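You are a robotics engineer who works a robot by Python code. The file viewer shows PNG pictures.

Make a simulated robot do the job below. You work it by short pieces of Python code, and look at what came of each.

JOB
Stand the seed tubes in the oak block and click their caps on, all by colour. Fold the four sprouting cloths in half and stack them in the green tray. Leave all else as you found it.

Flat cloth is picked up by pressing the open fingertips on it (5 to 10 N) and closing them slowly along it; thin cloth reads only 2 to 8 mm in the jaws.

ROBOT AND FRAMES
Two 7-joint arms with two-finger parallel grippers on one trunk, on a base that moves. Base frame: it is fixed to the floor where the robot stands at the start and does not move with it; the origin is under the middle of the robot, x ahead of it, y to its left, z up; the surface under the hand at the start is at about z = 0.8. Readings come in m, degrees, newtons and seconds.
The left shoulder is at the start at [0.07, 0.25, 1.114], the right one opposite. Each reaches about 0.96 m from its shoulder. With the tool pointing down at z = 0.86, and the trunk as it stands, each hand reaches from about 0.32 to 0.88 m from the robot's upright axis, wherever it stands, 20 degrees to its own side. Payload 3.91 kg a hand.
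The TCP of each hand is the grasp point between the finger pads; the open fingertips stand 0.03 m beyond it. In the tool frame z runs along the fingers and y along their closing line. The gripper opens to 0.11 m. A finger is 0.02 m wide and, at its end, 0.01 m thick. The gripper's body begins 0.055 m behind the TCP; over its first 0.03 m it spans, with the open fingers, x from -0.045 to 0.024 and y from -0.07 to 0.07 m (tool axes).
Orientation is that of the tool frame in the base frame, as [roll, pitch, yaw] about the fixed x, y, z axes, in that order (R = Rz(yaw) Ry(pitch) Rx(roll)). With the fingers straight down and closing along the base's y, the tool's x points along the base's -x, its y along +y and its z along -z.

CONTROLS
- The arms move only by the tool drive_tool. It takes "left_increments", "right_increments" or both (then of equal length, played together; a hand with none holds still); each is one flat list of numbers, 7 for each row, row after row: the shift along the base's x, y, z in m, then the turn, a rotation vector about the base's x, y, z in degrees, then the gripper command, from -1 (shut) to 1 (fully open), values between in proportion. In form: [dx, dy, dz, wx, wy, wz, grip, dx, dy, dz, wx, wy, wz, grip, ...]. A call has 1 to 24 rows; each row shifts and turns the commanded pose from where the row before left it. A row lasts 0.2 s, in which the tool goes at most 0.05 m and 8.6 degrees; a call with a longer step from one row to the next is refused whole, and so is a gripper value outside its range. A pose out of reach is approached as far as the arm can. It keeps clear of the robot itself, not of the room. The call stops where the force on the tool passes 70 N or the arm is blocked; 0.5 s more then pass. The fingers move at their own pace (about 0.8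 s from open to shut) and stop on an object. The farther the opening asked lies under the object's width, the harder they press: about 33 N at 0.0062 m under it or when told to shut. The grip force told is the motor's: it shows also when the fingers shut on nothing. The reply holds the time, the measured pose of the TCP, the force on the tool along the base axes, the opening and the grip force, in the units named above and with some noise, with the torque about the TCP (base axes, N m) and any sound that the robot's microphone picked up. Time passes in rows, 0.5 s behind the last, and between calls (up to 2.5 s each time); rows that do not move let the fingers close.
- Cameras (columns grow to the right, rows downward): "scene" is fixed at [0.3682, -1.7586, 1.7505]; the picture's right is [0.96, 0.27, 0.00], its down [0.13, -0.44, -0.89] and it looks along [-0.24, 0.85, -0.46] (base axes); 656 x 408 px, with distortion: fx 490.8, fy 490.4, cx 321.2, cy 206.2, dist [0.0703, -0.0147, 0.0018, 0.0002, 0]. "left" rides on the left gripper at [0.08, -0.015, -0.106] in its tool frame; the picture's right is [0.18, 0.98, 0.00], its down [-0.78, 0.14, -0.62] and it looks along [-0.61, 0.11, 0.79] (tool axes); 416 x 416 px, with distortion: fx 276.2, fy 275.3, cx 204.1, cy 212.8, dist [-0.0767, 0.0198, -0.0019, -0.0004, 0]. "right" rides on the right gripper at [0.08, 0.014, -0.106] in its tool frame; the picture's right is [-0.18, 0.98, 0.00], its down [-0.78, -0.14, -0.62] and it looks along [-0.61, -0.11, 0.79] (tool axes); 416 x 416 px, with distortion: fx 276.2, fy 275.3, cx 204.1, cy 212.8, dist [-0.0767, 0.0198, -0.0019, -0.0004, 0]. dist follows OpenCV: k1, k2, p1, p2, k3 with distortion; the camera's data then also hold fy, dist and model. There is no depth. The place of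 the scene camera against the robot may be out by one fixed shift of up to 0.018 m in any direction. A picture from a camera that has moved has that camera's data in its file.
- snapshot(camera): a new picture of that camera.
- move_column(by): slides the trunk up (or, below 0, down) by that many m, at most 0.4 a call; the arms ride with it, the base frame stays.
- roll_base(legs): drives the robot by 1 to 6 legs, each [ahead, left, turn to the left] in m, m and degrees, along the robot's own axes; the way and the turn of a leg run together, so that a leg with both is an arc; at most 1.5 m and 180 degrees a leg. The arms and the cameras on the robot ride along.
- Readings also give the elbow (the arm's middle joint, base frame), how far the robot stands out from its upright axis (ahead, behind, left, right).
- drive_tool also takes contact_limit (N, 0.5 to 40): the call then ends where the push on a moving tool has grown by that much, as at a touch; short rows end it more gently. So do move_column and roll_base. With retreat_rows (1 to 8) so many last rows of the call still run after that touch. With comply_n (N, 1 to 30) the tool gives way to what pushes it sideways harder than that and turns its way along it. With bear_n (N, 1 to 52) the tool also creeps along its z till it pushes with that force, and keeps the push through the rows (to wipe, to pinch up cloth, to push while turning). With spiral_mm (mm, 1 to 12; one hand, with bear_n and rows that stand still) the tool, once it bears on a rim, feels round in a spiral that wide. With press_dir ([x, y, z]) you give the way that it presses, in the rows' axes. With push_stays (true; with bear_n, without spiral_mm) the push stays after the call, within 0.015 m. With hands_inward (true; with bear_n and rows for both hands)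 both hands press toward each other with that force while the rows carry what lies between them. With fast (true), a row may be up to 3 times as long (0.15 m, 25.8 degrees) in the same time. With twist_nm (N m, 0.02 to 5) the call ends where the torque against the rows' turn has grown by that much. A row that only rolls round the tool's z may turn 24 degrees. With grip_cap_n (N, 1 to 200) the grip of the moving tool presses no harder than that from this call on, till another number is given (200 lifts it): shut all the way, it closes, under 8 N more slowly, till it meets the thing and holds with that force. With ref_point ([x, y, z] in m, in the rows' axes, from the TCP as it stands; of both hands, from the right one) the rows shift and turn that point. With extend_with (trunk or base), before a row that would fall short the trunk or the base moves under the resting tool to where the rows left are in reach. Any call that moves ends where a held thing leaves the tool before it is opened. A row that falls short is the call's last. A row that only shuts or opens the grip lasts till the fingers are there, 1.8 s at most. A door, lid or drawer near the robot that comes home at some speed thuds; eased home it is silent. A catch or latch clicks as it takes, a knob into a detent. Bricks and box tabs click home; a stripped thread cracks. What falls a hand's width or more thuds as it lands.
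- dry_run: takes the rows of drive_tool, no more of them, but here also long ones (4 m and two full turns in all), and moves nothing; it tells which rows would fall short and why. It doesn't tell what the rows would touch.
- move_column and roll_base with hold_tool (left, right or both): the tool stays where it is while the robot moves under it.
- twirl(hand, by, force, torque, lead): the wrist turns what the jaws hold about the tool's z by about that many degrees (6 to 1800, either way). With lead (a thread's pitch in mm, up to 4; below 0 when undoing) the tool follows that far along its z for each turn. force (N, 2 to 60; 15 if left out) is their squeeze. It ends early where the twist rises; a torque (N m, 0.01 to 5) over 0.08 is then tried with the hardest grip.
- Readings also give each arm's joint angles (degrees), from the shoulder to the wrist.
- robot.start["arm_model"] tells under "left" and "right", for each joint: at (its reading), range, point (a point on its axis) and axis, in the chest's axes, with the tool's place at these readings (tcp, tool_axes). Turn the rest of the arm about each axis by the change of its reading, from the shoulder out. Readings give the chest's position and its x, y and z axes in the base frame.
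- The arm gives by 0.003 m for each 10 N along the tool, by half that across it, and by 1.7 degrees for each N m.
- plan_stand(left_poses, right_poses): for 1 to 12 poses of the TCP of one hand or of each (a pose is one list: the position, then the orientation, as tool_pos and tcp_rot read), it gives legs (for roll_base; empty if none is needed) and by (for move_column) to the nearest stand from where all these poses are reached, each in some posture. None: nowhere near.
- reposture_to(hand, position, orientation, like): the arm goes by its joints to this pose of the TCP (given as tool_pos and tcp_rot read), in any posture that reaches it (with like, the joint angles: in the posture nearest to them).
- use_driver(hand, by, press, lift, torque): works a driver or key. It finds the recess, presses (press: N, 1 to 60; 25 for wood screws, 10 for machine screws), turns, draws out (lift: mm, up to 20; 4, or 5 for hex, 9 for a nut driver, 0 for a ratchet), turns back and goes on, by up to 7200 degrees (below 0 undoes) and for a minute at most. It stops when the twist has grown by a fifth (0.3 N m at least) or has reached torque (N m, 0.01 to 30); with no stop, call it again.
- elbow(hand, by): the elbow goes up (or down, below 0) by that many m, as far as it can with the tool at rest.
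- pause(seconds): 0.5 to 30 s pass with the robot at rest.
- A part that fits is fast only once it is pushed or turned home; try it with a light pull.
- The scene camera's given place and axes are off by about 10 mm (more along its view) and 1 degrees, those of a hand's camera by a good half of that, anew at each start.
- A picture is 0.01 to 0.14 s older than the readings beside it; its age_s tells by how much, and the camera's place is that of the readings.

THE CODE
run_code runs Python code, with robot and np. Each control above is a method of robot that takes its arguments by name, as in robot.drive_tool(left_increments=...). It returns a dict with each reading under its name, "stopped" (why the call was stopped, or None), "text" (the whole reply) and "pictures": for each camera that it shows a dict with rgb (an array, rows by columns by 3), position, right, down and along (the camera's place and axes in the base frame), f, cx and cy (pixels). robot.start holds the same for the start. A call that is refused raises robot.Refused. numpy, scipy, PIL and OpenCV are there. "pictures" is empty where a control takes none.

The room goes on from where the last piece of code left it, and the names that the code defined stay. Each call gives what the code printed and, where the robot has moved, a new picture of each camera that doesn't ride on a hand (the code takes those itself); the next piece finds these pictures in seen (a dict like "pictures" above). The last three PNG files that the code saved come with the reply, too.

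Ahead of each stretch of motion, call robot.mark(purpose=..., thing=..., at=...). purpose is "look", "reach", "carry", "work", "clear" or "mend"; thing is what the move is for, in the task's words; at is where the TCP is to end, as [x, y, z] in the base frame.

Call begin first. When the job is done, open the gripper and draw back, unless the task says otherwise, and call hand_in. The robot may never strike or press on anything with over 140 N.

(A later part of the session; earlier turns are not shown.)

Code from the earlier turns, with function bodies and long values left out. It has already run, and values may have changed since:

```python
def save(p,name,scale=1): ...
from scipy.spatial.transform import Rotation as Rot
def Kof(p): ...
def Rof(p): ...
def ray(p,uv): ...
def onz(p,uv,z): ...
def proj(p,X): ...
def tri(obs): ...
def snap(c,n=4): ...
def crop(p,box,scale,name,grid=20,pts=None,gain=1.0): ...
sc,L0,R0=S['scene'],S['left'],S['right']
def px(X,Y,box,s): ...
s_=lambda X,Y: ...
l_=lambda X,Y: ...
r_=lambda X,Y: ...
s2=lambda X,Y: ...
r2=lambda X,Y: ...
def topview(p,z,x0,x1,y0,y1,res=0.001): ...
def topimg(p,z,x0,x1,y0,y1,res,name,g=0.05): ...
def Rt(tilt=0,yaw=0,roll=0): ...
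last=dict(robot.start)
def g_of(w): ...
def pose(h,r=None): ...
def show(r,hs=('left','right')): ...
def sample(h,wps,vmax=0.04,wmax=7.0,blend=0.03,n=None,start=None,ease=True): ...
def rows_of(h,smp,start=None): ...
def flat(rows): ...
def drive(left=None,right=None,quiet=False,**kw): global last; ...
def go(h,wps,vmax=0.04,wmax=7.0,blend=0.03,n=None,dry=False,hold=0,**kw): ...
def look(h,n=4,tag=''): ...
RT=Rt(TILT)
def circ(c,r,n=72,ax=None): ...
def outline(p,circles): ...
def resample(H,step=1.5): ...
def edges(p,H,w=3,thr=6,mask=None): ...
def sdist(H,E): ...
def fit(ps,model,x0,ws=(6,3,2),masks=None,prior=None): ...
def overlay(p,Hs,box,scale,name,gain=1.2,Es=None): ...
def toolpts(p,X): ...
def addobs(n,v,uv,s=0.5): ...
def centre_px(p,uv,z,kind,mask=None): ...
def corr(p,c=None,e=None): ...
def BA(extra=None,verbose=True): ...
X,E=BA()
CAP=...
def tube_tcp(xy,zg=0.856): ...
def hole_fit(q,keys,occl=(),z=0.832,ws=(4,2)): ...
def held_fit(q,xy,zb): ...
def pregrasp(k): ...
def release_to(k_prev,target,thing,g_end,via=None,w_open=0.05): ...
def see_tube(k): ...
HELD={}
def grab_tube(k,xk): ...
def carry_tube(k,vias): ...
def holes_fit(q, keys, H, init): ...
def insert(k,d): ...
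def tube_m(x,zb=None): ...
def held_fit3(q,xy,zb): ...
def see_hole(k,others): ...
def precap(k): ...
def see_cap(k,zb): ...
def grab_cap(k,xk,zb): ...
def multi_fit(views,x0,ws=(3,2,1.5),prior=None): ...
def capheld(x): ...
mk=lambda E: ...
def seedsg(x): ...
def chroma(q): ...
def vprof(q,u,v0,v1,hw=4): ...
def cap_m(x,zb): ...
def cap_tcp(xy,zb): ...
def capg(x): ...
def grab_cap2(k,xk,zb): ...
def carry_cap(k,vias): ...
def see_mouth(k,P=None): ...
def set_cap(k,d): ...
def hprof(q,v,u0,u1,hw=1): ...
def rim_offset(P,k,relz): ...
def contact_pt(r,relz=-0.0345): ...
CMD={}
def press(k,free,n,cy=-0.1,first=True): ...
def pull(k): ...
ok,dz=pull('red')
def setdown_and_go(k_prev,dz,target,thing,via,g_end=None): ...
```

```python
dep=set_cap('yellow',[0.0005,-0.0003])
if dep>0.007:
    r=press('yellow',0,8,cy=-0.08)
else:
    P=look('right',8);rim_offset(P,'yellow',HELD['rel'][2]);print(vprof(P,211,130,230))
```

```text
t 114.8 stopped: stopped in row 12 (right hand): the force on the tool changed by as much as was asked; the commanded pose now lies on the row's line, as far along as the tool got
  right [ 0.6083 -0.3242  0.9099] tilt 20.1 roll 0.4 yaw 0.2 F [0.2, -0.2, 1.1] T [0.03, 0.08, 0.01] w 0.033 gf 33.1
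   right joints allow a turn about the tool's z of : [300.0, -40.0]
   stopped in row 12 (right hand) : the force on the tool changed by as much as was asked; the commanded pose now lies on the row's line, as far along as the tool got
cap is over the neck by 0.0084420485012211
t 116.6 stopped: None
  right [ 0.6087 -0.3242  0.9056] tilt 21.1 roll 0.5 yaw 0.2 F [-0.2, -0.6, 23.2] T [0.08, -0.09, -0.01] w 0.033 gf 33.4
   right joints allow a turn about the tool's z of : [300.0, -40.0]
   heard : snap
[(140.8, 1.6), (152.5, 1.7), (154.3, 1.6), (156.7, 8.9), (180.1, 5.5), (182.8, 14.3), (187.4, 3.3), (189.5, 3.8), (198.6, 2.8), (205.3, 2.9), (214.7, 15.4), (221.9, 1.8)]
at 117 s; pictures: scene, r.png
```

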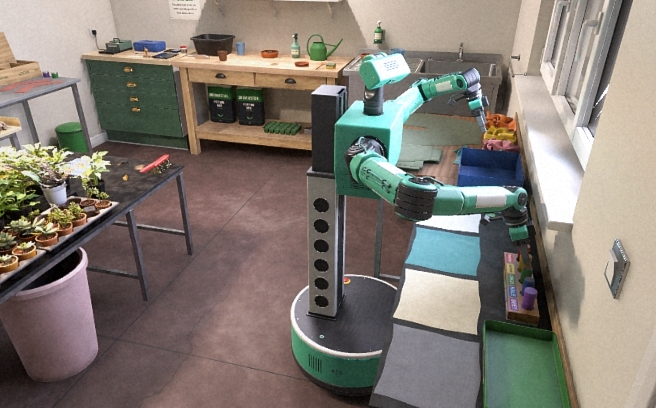

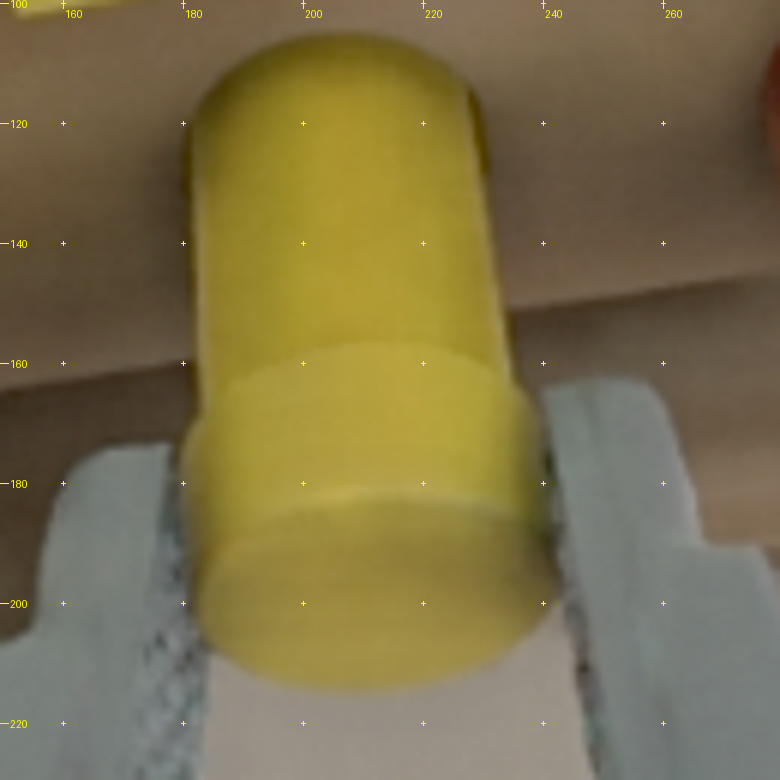

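```python
ok,dz=pull('yellow')
CAP['blue'][:2]+=[-0.004,-0.001]
if ok:
    r=setdown_and_go('yellow',dz,precap('blue'),'blue cap',[(0.58,-0.16,0.942)])
    xk=see_cap('blue',0.7984)
```

```text
t 117.9 stopped: None
  right [ 0.6083 -0.3249  0.9115] tilt 20.1 roll 0.4 yaw 0.1 F [0.8, -0.3, 0.1] T [0.05, 0.02, 0.01] w 0.033 gf 33.0
   right joints allow a turn about the tool's z of : [300.0, -40.0]
[(139.4, 1.6), (152.6, 1.7), (156.7, 5.8), (180.1, 4.6), (182.6, 14.0), (186.5, 4.9), (199.7, 1.9), (205.2, 2.6), (215.0, 16.8), (221.8, 1.7)]
lifted 0.005900000000000016
released at [ 0.6085 -0.3249  0.9052] [0.6, -0.2, 0.7] 0.0429
t 122.2 stopped: None
  right [ 0.5836 -0.0496  0.8751] tilt 20.3 roll -0.1 yaw -0.2 F [0.3, -0.3, 1.0] T [0.04, 0.08, 0.01] w 0.0658 gf 0.1
   right joints allow a turn about the tool's z of : [300.0, -80.0]
blue cap [ 0.606  -0.0494] shift [0.0003 0.    ] err 0.007795642525075808 111 free z [ 0.6056 -0.0494  0.7989] 0.026468652400003373
at 122 s; pictures: scene, r2.png, r.png
```

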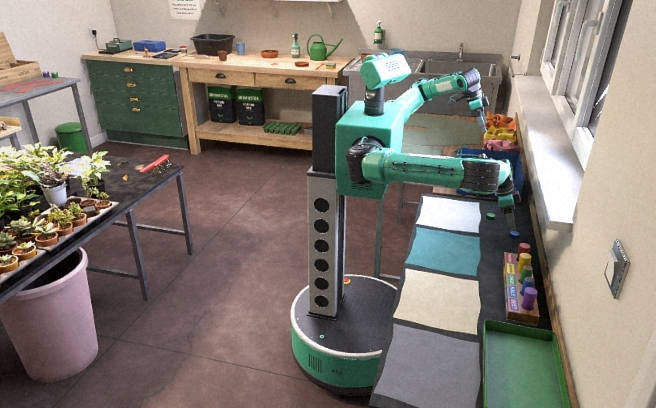

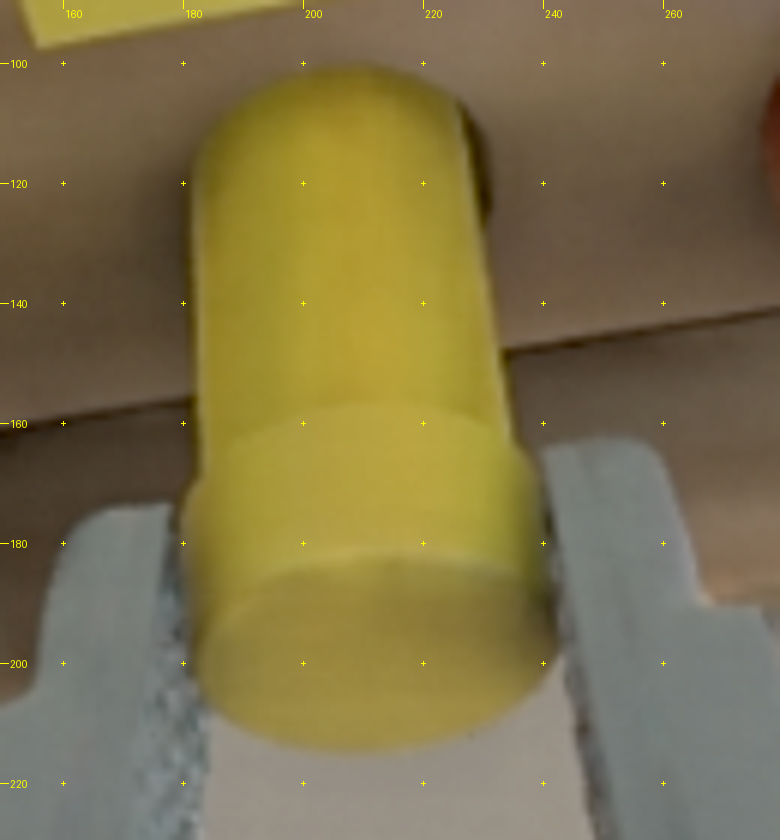

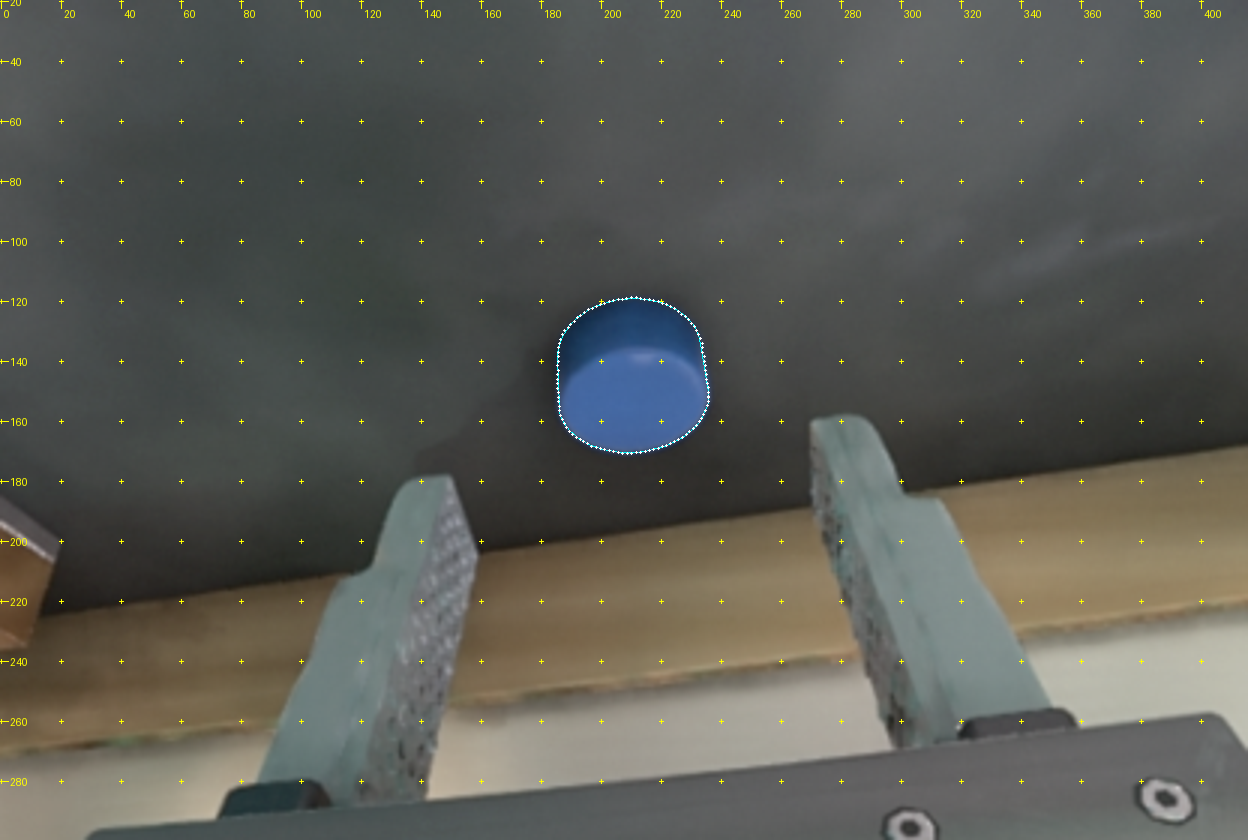

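```python
if grab_cap2('blue',[0.6058,-0.0494],0.7984):
    pg=HELD['pg']
    r=carry_cap('blue',[pg+[-0.008,-0.005,0.05],(0.56,-0.19,0.942),(0.565,-0.41,0.944)])
    d=see_mouth('blue')
```

```text
t 124.0 stopped: None
  right [ 0.5987 -0.0493  0.8305] tilt 19.8 roll 0.1 yaw 0.0 F [0.2, 0.1, 1.1] T [0.0, 0.07, -0.02] w 0.0325 gf 32.9
   left_mean force : [0.22, -0.03, 0.16]
   right_mean force : [0.28, -0.24, 0.89]
   right joints allow a turn about the tool's z of : [310.0, -80.0]
cap two-view [ 0.6057 -0.0493  0.7988] 0.18784229431216834 rel [ 0.007  -0.     -0.0317] (purple: .0068 .0004 -.0327)
[(145.4, 2.0), (150.5, 2.8), (154.4, 10.6), (158.4, 5.1), (167.2, 1.7), (176.7, 9.9), (181.5, 2.9), (185.4, 2.3), (189.9, 2.0), (195.0, 2.1), (196.9, 2.2), (205.4, 1.6), (213.5, 37.7)]
t 127.8 stopped: None
  right [ 0.6119 -0.4464  0.9392] tilt 20.0 roll -0.0 yaw 0.2 F [0.5, -0.1, 1.0] T [0.02, 0.09, 0.0] w 0.0325 gf 32.8
   right joints allow a turn about the tool's z of : [310.0, -20.0]
mouth seeds [ 0.6222 -0.4466] 0.25 shoulder [ 0.6212 -0.4461] 0.41 prior [ 0.621  -0.4466] 
cap [ 0.6189 -0.4464] 0.3 rel [0.007 0.   ]
[(147.5, 3.3), (149.3, 2.6), (154.2, 40.2), (178.9, 15.9), (194.2, 1.8), (196.4, 2.0), (199.3, 1.5), (205.3, 1.8), (213.1, 39.5)]
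corr by shoulder [0.0004 0.0003] by seeds [ 0.0014 -0.0002]
at 128 s; pictures: scene, r.png
```

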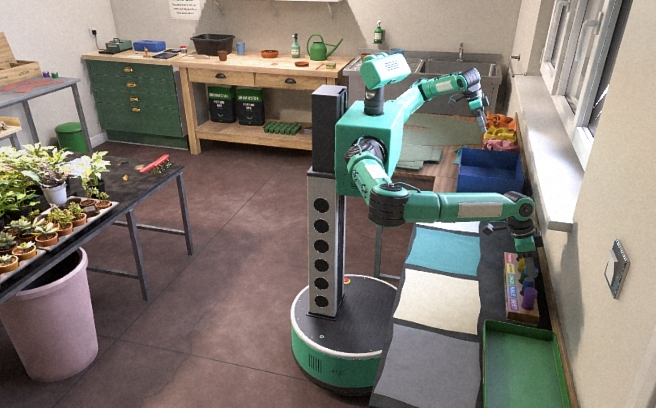

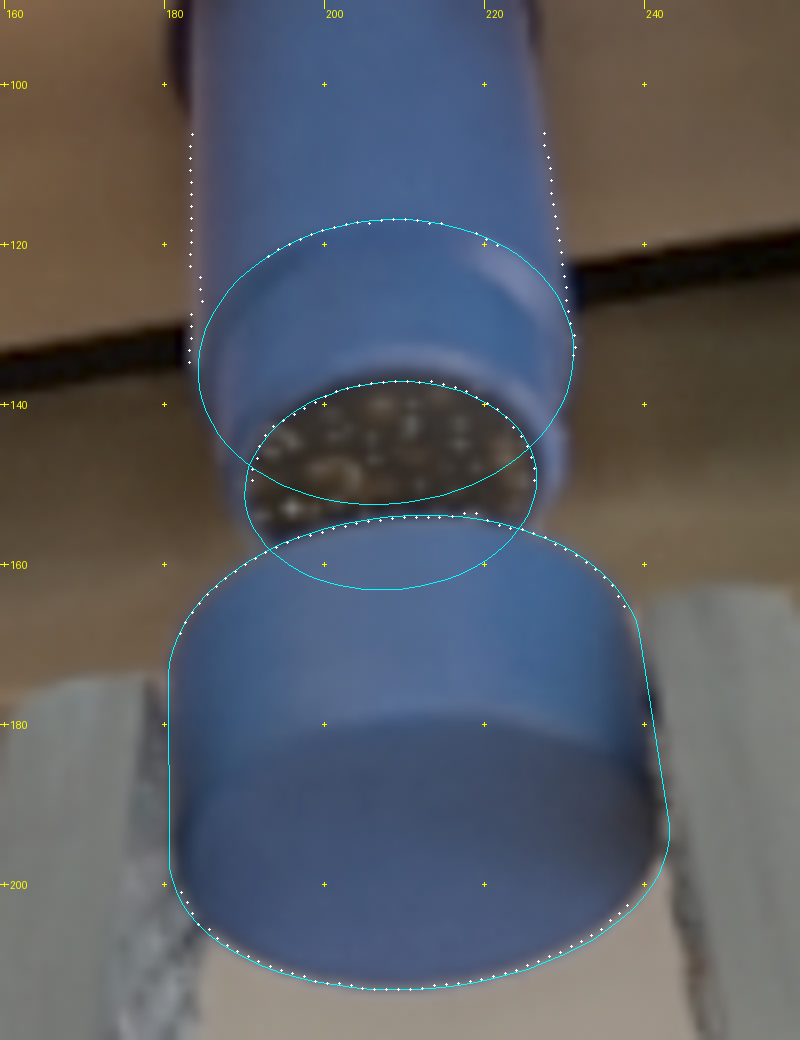

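```python
dep=set_cap('blue',[0.0,-0.0002])
if dep>0.007:
    r=press('blue',0,8,cy=-0.13)
else:
    P=look('right',8);rim_offset(P,'blue',HELD['rel'][2]);print(vprof(P,211,130,230))
```

```text
t 130.9 stopped: stopped in row 13 (right hand): the force on the tool changed by as much as was asked; the commanded pose now lies on the row's line, as far along as the tool got
  right [ 0.612  -0.446   0.9096] tilt 19.9 roll 0.0 yaw 0.2 F [-0.1, -0.3, 1.6] T [0.06, 0.03, 0.01] w 0.0325 gf 32.9
   right joints allow a turn about the tool's z of : [310.0, -20.0]
   stopped in row 13 (right hand) : the force on the tool changed by as much as was asked; the commanded pose now lies on the row's line, as far along as the tool got
cap is over the neck by 0.009107334012614765
t 132.7 stopped: None
  right [ 0.6118 -0.4463  0.9074] tilt 20.9 roll 0.1 yaw 0.3 F [-1.0, 0.3, 26.8] T [0.1, -0.07, 0.03] w 0.0325 gf 33.5
   right joints allow a turn about the tool's z of : [310.0, -20.0]
   heard : snap
[(155.2, 4.5), (177.5, 2.4), (180.2, 12.0), (184.9, 2.0), (195.7, 1.8), (197.1, 1.8), (200.0, 1.6), (205.1, 2.0), (213.2, 26.1)]
at 133 s; pictures: scene, r.png
```

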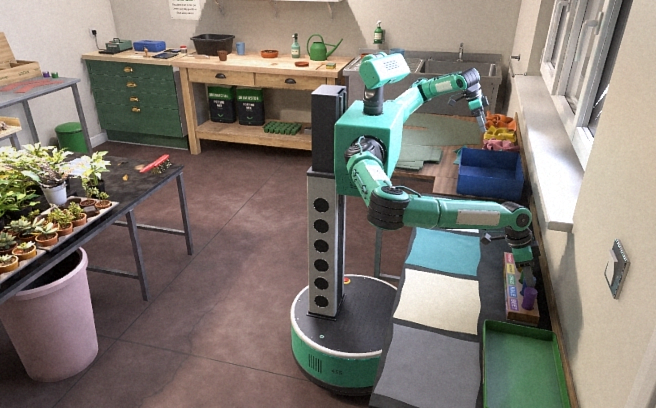

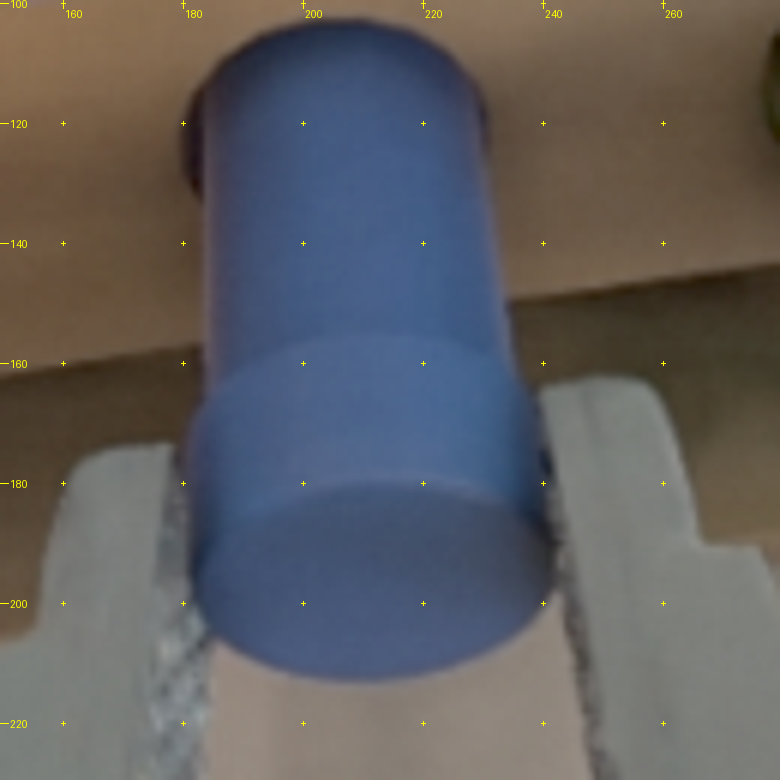

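```python
ok,dz=pull('blue')
CAP['green'][:2]+=[-0.005,-0.003]
if ok:
    r=setdown_and_go('blue',dz,precap('green'),'green cap',[(0.555,-0.35,0.95),(0.52,-0.05,0.915)])
    xk=see_cap('green',0.7984)
```

```text
t 134.2 stopped: None
  right [ 0.6121 -0.4466  0.9125] tilt 20.0 roll 0.0 yaw 0.2 F [0.7, -0.3, 0.7] T [0.06, 0.13, 0.01] w 0.0325 gf 32.6
   right joints allow a turn about the tool's z of : [310.0, -20.0]
[(150.9, 1.5), (155.2, 4.9), (171.6, 1.5), (177.3, 2.6), (180.1, 15.1), (185.1, 2.2), (196.1, 2.1), (199.8, 1.7), (205.2, 1.8), (213.3, 27.5)]
lifted 0.005099999999999993
released at [ 0.6116 -0.4463  0.908 ] [0.3, -0.3, 0.6] 0.0426
t 139.7 stopped: None
  right [0.5004 0.0715 0.8746] tilt 20.0 roll 0.0 yaw -0.1 F [0.4, -0.6, 0.5] T [0.09, 0.06, 0.02] w 0.0634 gf 0.1
   right joints allow a turn about the tool's z of : [270.0, -100.0]
green cap [0.5234 0.0724] shift [0.0004 0.0008] err 0.23212973506472262 104 free z [0.5244 0.0723 0.7973] 0.05721892960019295
at 140 s; pictures: scene, r2.png, r.png
```

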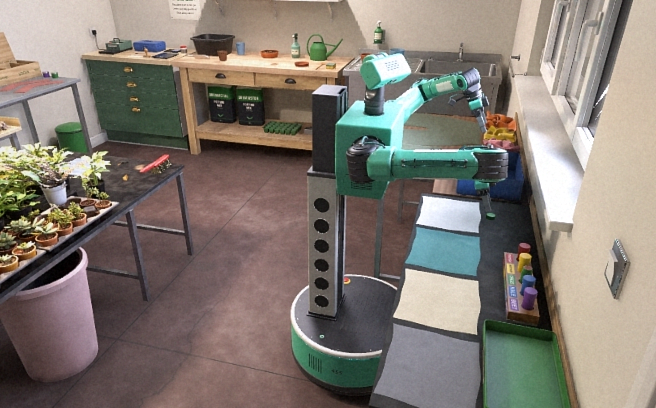

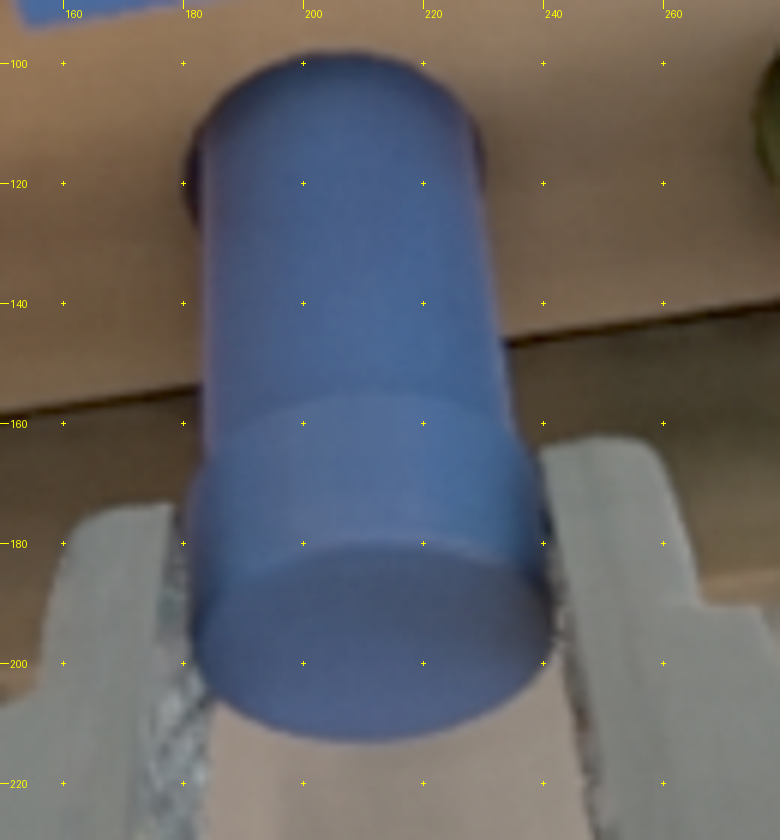

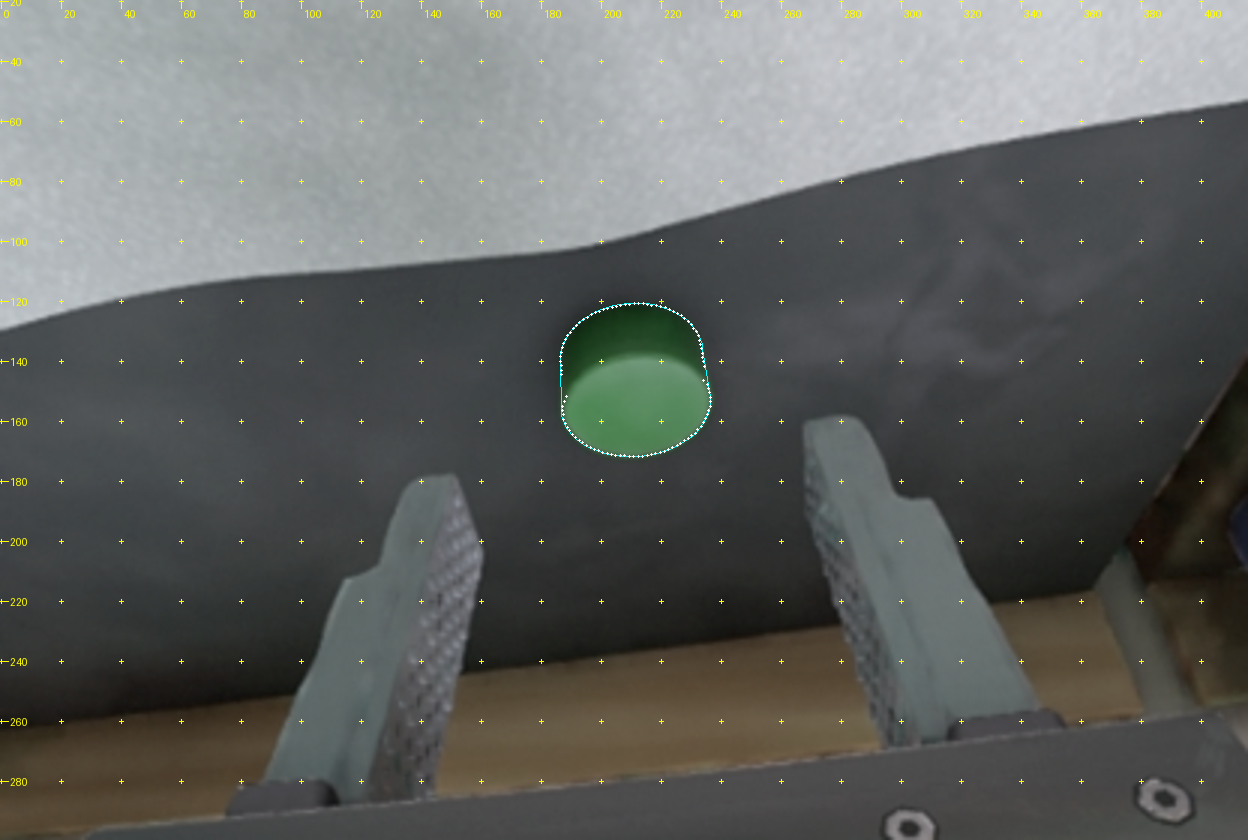

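```python
if grab_cap2('green',[0.5238,0.0723],0.798):
    pg=HELD['pg']
    r=carry_cap('green',[pg+[0,-0.008,0.05],(0.545,-0.19,0.94),(0.565,-0.35,0.944)])
    d=see_mouth('green')
```

```text
t 141.8 stopped: None
  right [0.517  0.0722 0.8307] tilt 20.0 roll -0.2 yaw -0.2 F [0.0, -0.4, 0.8] T [0.06, 0.04, 0.02] w 0.0328 gf 33.0
   left_mean force : [-0.02, -0.07, 0.16]
   right_mean force : [0.21, -0.31, 0.84]
   right joints allow a turn about the tool's z of : [290.0, -100.0]
cap two-view [0.5234 0.0723 0.7986] 0.36504641676016353 rel [ 0.0064  0.0001 -0.0321] (purple: .0068 .0004 -.0327)
[(145.5, 1.7), (147.8, 2.5), (153.5, 4.2), (158.5, 3.0), (163.4, 2.0), (165.5, 1.5), (170.7, 2.5), (178.5, 14.4), (182.5, 3.1), (185.1, 2.5), (193.7, 1.6), (196.6, 1.7), (205.4, 2.3), (212.4, 31.5)]
t 146.0 stopped: None
  right [ 0.6107 -0.3856  0.9383] tilt 20.1 roll 0.1 yaw 0.2 F [0.3, -0.1, 0.6] T [0.03, 0.06, 0.0] w 0.0328 gf 33.2
   right joints allow a turn about the tool's z of : [310.0, -30.0]
mouth seeds [ 0.6203 -0.3852] 0.17 shoulder [ 0.6198 -0.3848] 0.33 prior [ 0.619  -0.3855] 
cap [ 0.617  -0.3852] 0.41 rel [0.0063 0.0004]
[(146.1, 5.9), (147.9, 7.2), (153.4, 33.1), (177.8, 11.9), (205.4, 1.6), (211.9, 40.7), (216.9, 3.0)]
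corr by shoulder [0.0008 0.0004] by seeds [0.0013 0.    ]
at 146 s; pictures: scene, r.png
```

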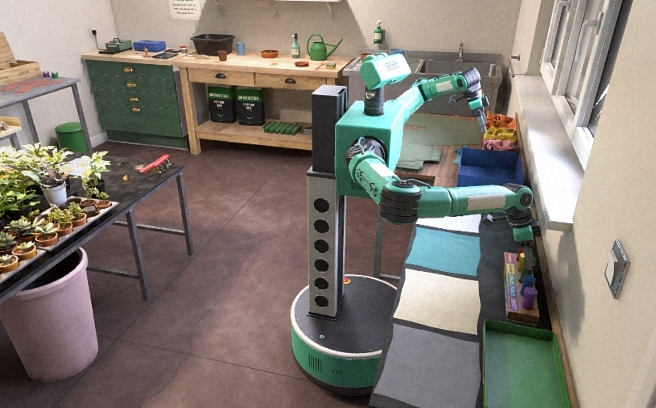

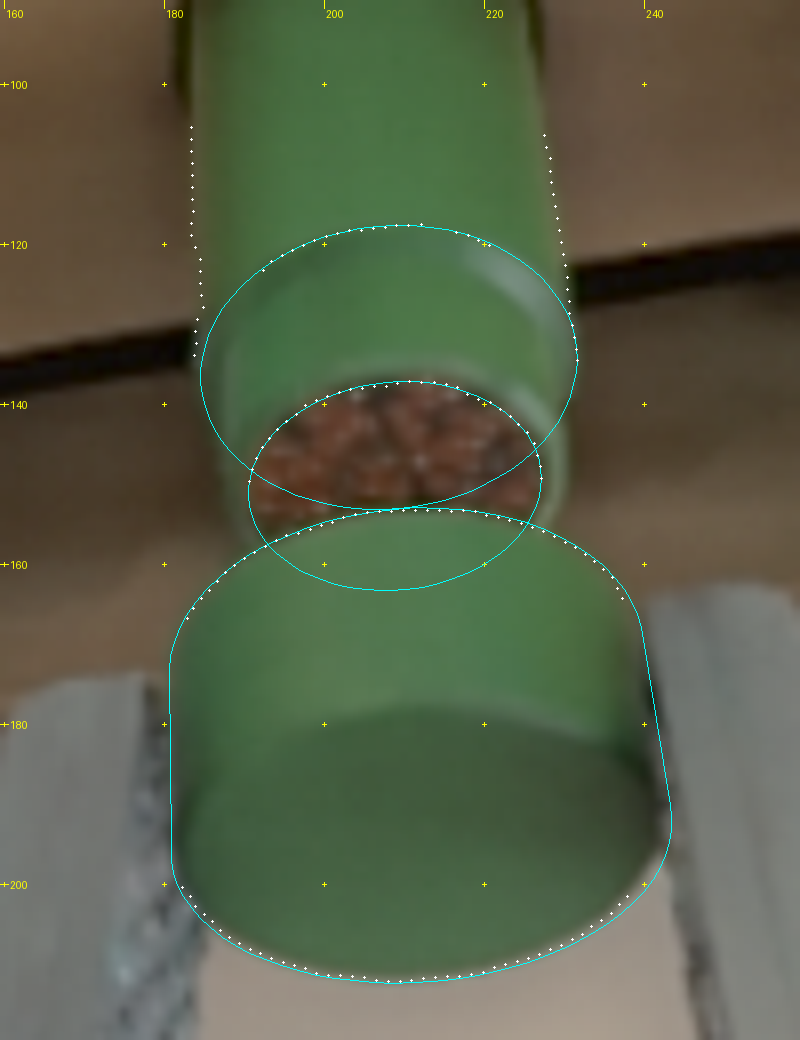

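```python
dep=set_cap('green',[0.0001,-0.0001])
if dep>0.007:
    r=press('green',0,8,cy=-0.11)
    if r.get('heard')=='snap': ok,dz=pull('green');print(ok,dz)
else:
    P=look('right',8);rim_offset(P,'green',HELD['rel'][2]);print(vprof(P,211,130,230))
```

```text
t 148.9 stopped: stopped in row 12 (right hand): the force on the tool changed by as much as was asked; the commanded pose now lies on the row's line, as far along as the tool got
  right [ 0.6105 -0.3856  0.9098] tilt 20.1 roll 0.2 yaw 0.2 F [0.4, -0.3, 0.5] T [0.04, 0.05, 0.01] w 0.0328 gf 32.6
   right joints allow a turn about the tool's z of : [310.0, -30.0]
   stopped in row 12 (right hand) : the force on the tool changed by as much as was asked; the commanded pose now lies on the row's line, as far along as the tool got
cap is over the neck by 0.008958863034013276
t 150.7 stopped: None
  right [ 0.6107 -0.3854  0.9069] tilt 21.1 roll 0.1 yaw 0.2 F [0.2, -1.2, 26.4] T [-0.02, -0.12, -0.01] w 0.033 gf 33.2
   right joints allow a turn about the tool's z of : [310.0, -30.0]
[(157.6, 2.7), (180.3, 4.6), (182.8, 10.9), (186.5, 2.6), (197.5, 1.5), (205.2, 1.8), (215.0, 33.7), (227.6, 1.6)]
at 151 s; pictures: scene, r.png
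```

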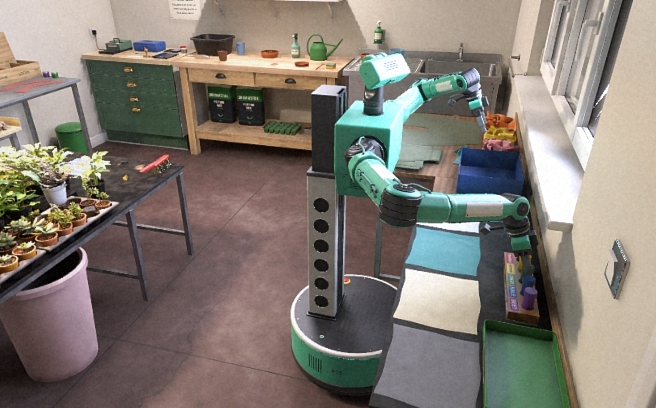

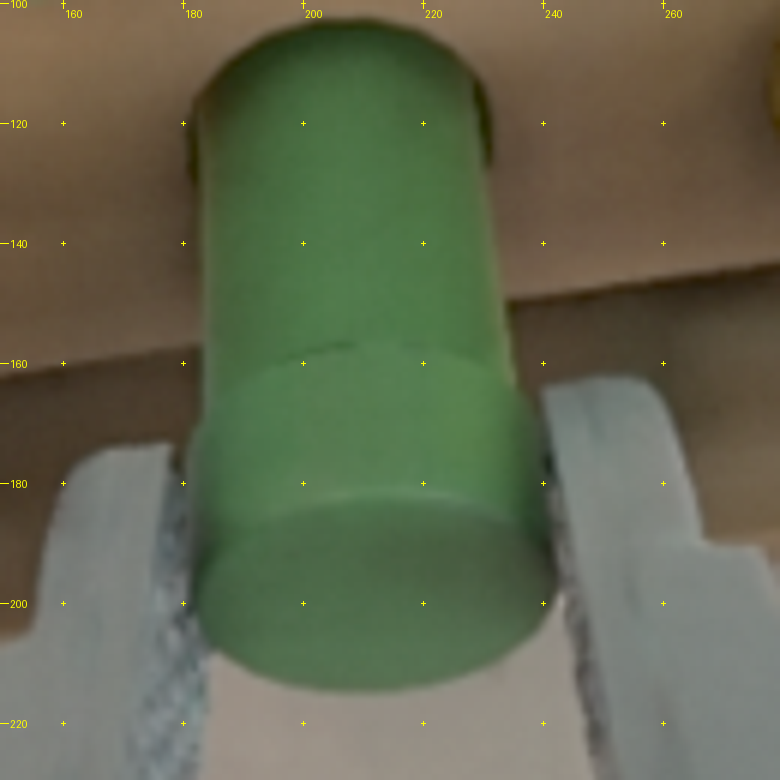

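```python
r=press('green',0,3,cy=-0.03,first=False)
if r.get('heard')=='snap': ok,dz=pull('green');print(ok,dz)
```

```text
t 151.5 stopped: None
  right [ 0.6107 -0.3857  0.9011] tilt 21.1 roll 0.3 yaw 0.3 F [-0.4, 0.6, 24.6] T [0.06, -0.03, 0.02] w 0.033 gf 32.6
   right joints allow a turn about the tool's z of : [310.0, -30.0]
   heard : snap
[(164.2, 5.4), (188.1, 4.9), (190.5, 12.2), (195.4, 1.6), (204.4, 1.5), (207.6, 2.0), (212.8, 2.2), (222.2, 33.0), (229.2, 2.2)]
t 153.0 stopped: None
  right [ 0.6108 -0.3855  0.9073] tilt 20.1 roll 0.2 yaw 0.2 F [0.5, -0.2, 0.4] T [0.05, 0.09, 0.0] w 0.0328 gf 33.0
   right joints allow a turn about the tool's z of : [310.0, -30.0]
[(164.0, 3.8), (188.0, 3.6), (190.4, 10.8), (194.6, 1.9), (206.9, 1.7), (212.2, 2.1), (222.2, 31.1)]
lifted 0.006199999999999983
True 0.006199999999999983
at 153 s; pictures: scene, r.png, r2.png
```

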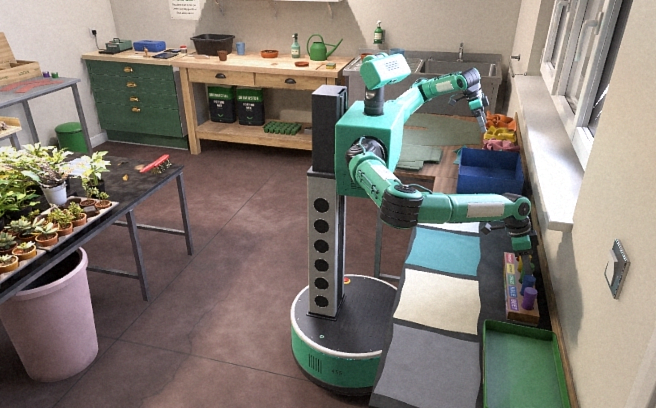

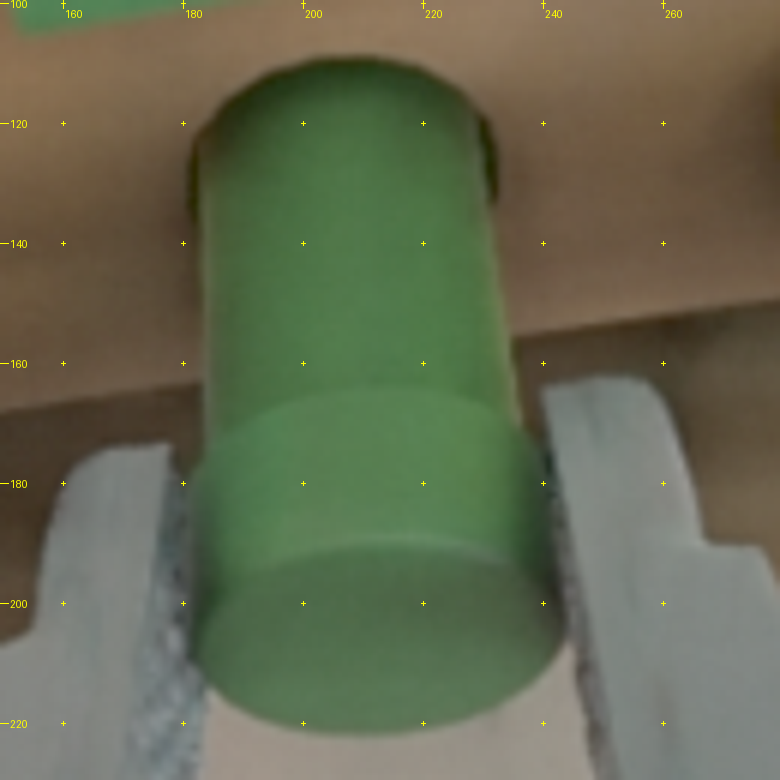

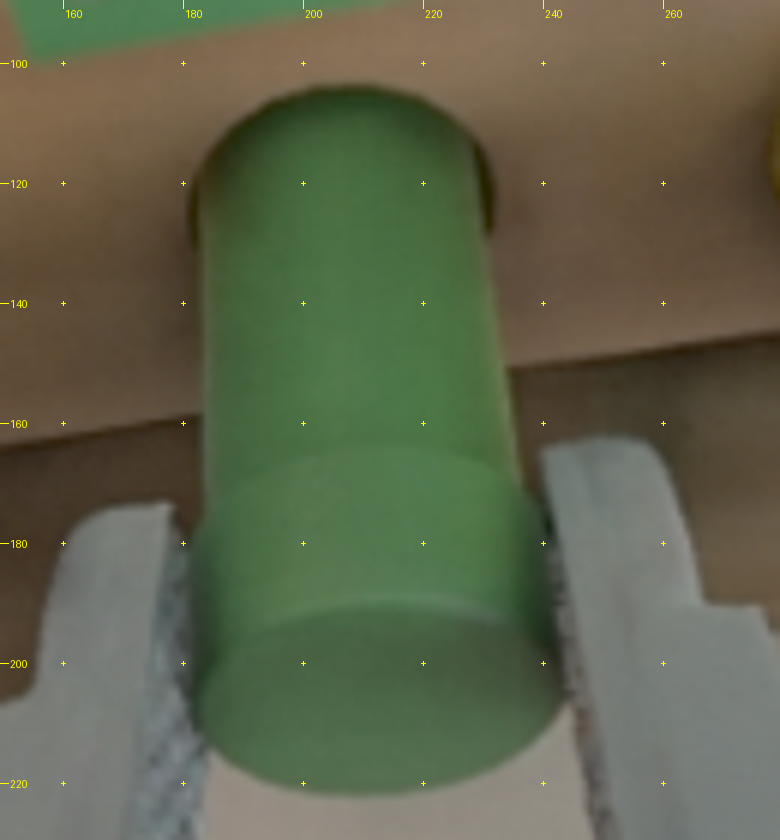

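```python
qs=corr(sc)
CL={}
for n,c in {'white':[(313,55),(597,85),(595,240),(280,194)],'teal':[(281,211),(598,261),(583,455),(225,389)],'cream':[(226,417),(592,480),(585,749),(165,660)],'grey':[(168,690),(597,790),(578,1114),(68,1038)]}.items():
    CL[n]=onz(qs,[s2(*a) for a in c],0.798);print(n,CL[n][:,:2].ravel(),CL[n].mean(0))
q0=corr(R0,e=E['R0'])
print('tray',tri([(qs,s2(622,676)),(q0,r2(378,522))]),tri([(qs,s2(978,738)),(q0,r2(464,778))]))
for uv in [(615,238),(629,262),(616,298),(604,275)]:
    d_=ray(qs,uv)[0];print('switch',qs['position']+d_*(0.705-qs['position'][0])/d_[0])
a=topimg(qs,0.798,0.2,0.75,-1.0,0.3,0.001,'s.png')
topimg(q0,0.828,0.45,0.75,-1.0,-0.5,0.0005,'r.png',g=0.025)
def RC(tilt=0,yaw=-90): return Rot.from_euler('y',-tilt,degrees=True)*Rt(0,yaw)
def P6(p,R): return [float(v) for v in list(p)+list(R.as_euler('xyz',degrees=True))]
def poses(yc,s): return [P6((0.375,yc+s*0.1,0.828),RC()),P6((0.375,yc+s*0.1,0.99),RC())]
tray=lambda s:[P6((0.635,-0.75+s*0.1,0.97),RC(35)),P6((0.545,-0.75+s*0.1,0.84),RC(35))]
print(robot.plan_stand(left_poses=poses(0.08,1),right_poses=poses(0.08,-1))['text'])
print(robot.plan_stand(left_poses=poses(-0.21,1)+poses(-0.78,1)+tray(1),right_poses=poses(-0.21,-1)+poses(-0.78,-1)+tray(-1))['text'])
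print(robot.plan_stand(left_poses=poses(-0.5,1)+poses(-0.78,1)+tray(1),right_poses=poses(-0.5,-1)+poses(-0.78,-1)+tray(-1))['text'])
```

```text
white [ 0.2525  0.1974  0.4866  0.2063  0.4875 -0.0594  0.2539 -0.0558] [0.3701 0.0721 0.798 ]
teal [ 0.2577 -0.0822  0.4899 -0.0904  0.4823 -0.3463  0.2494 -0.3369] [ 0.3698 -0.2139  0.798 ]
cream [ 0.2545 -0.3699  0.4881 -0.3729  0.4861 -0.6312  0.2535 -0.6251] [ 0.3706 -0.4998  0.798 ]
grey [ 0.2591 -0.6502  0.4925 -0.6623  0.4845 -0.8829  0.2508 -0.9092] [ 0.3717 -0.7762  0.798 ]
tray (array([ 0.5003, -0.5912,  0.8192]), [array([-0.9,  0.2]), array([0.7, 1.6])]) (array([ 0.6791, -0.5981,  0.828 ]), [array([-0.7,  0.4]), array([0.5, 1. ])])
switch [ 0.705  -0.7302  1.2052]
switch [ 0.705  -0.8353  1.2138]
switch [ 0.705  -0.8322  1.1264]
switch [ 0.705  -0.7349  1.1147]
legs: []
by: 0.0
legs: [[0.0, -0.45, 0.0]]
by: 0.0
legs: [[0.075, -0.375, 0.0], [0.0, 0.0, -15.0]]
by: 0.0
at 153 s; pictures: scene, s.png, r.png
```

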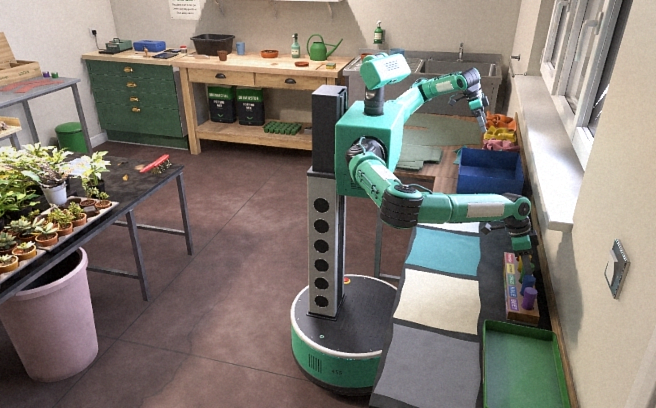

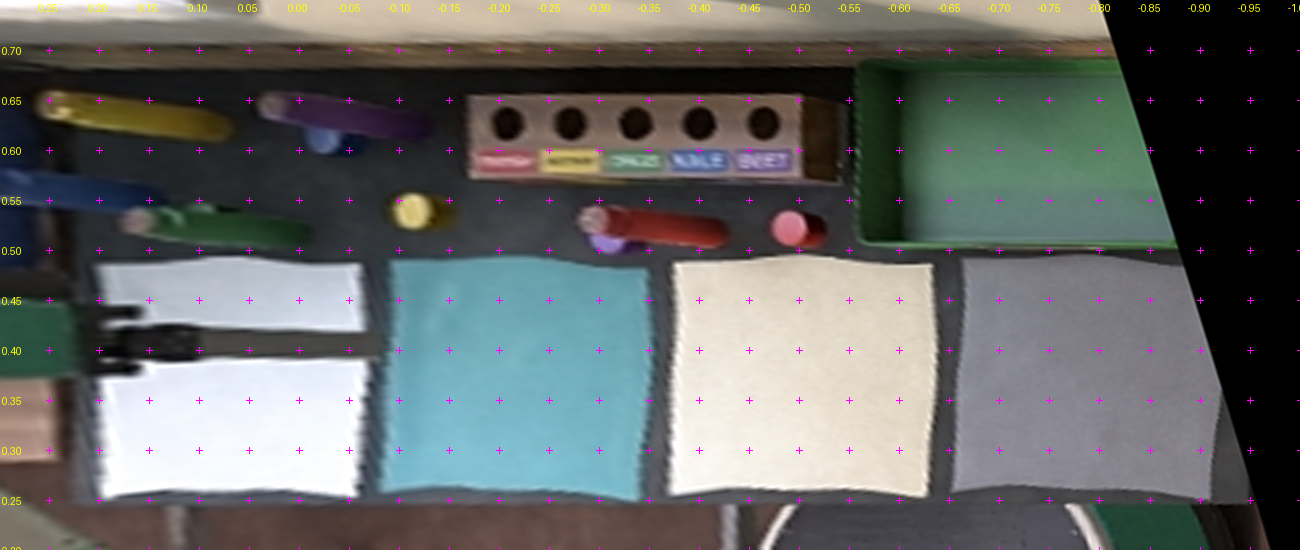

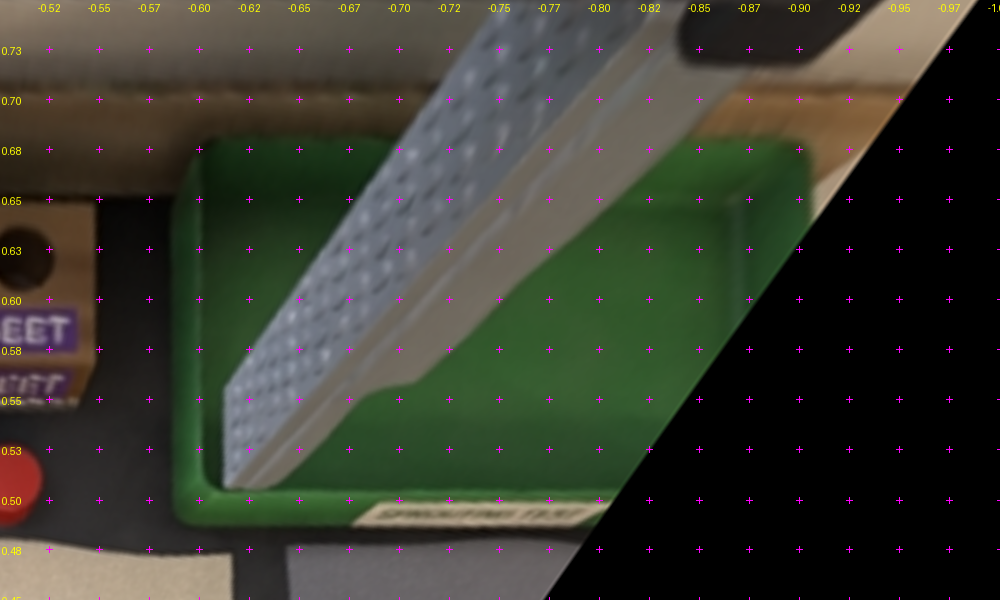

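```python
def dry2(seq,yl=-90,yr=-90):
    L=[(np.array([x,y+0.1,z]),RC(t,yl),0.) for x,y,z,t in seq];Rr=[(np.array([x,y-0.1,z]),RC(t,yr),0.) for x,y,z,t in seq]
    r=robot.dry_run(left_increments=flat(rows_of('left',L)),right_increments=flat(rows_of('right',Rr)));return r
r=dry2([(0.371,0.072,0.95,0),(0.371,0.072,0.828,0),(0.371,0.072,1.0,0),(0.42,0.072,1.0,20)]);print(r)
for bx,by in [(-0.08,-0.5),(-0.05,-0.5),(-0.08,-0.56)]:
    T=[(0.63-bx,-0.752-by,0.97,35),(0.545-bx,-0.752-by,0.84,35),(0.48-bx,-0.752-by,0.93,20)]
    for nm,yc in (('teal',-0.214),('cream',-0.5),('grey',-0.785)):
        C=[(0.371-bx,yc-by,0.92,0),(0.371-bx,yc-by,0.828,0),(0.371-bx,yc-by,1.0,0)]
        print(bx,by,nm,dry2([(0.45,0.0,1.0,0)]+T+C+T)['text'])
```

```text
{'stopped': None, 'text': 'every row is in reach', 'every row is in reach': '', 'pictures': {}}
-0.08 -0.5 teal every row is in reach
-0.08 -0.5 cream every row is in reach
-0.08 -0.5 grey every row is in reach
-0.05 -0.5 teal every row is in reach
-0.05 -0.5 cream every row is in reach
-0.05 -0.5 grey every row is in reach
-0.08 -0.56 teal every row is in reach
-0.08 -0.56 cream every row is in reach
-0.08 -0.56 grey every row is in reach
at 153 s; pictures: scene
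```

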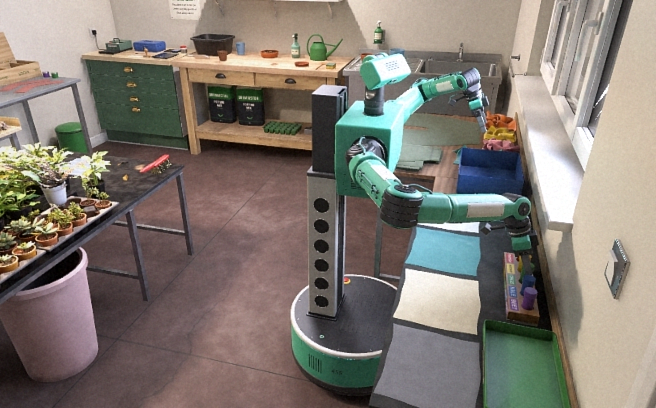

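```python
def go2(wl,wr,vmax=0.04,wmax=7.0,blend=0.03,n=None,dry=False,hold=0,**kw):
    if n is None: n=max(len(sample('left',wl,vmax,wmax,blend)),len(sample('right',wr,vmax,wmax,blend)))
    L=rows_of('left',sample('left',wl,vmax,wmax,blend,n));Rr=rows_of('right',sample('right',wr,vmax,wmax,blend,n))
    L+=[[0]*6+[L[-1][6]]]*hold;Rr+=[[0]*6+[Rr[-1][6]]]*hold
    if dry: return len(L),robot.dry_run(left_increments=flat(L),right_increments=flat(Rr))['text']
    return drive(left=L,right=Rr,**kw)
p,_=pose('right')
robot.mark(purpose='clear',thing='green cap',at=list(p+[-0.02,0,0.04]))
drive(right=[[0,0,-dz/2,0,0,0,-1]]*2+[[0]*6+[-1],[0]*6+[g_of(0.043)]],quiet=True)
p,_=pose('right');print(p,last['right_force'],last['right_width'])
WP=0.05
wr=[(p+[-0.018,0,0.042],RT,g_of(0.043)),((0.53,-0.34,0.965),RT,g_of(0.043)),((0.371,-0.028,0.93),RC(),g_of(WP))]
wl=[((0.39,0.25,1.03),RC(8,-60),g_of(0.08)),((0.371,0.172,0.93),RC(),g_of(WP))]
t=go2(wl,wr,dry=True,blend=0.02);print(t)
if 'every row' in t[1]:
    robot.mark(purpose='reach',thing='white sprouting cloth',at=[0.371,-0.028,0.828])
    r=go2(wl,wr,blend=0.02,grip_cap_n=200)
    print(r['left_joint angles'],r['right_joint angles'],r['left_elbow'],r['right_elbow'])
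    PL=look('left',4);PR=look('right',4)
    crop(PL,(0,0,416,416),2,'l.png',40);crop(PR,(0,0,416,416),2,'r.png',40)
    s1=snap('scene',4);s1['hand']='scene';crop(s1,(380,120,560,330),5,'s.png',20)
```

```text
[ 0.6104 -0.3853  0.901 ] [0.4, -0.4, 0.8] 0.0429
(18, 'every row is in reach')
t 159.3 stopped: None
  left [0.3716 0.171  0.9296] tilt 0.1 roll -0.2 yaw -89.9 F [0.1, -0.3, 0.3] T [0.05, 0.0, -0.01] w 0.0489 gf 0.0
  right [ 0.371  -0.0287  0.9305] tilt 0.3 roll -0.1 yaw -90.2 F [0.5, -0.2, 0.1] T [0.03, 0.05, 0.0] w 0.0489 gf 0.0
   left joints allow a turn about the tool's z of : [170.0, -170.0]
   right joints allow a turn about the tool's z of : [160.0, -180.0]
[88.0, 49.3, -85.6, 138.9, 91.3, -92.8, -0.3] [105.8, 22.0, -102.6, 128.6, -82.5, 76.2, 14.2] [0.3461, 0.54, 1.1021] [0.435, -0.3819, 1.209]
at 159 s; pictures: scene, l.png, r.png, s.png
```

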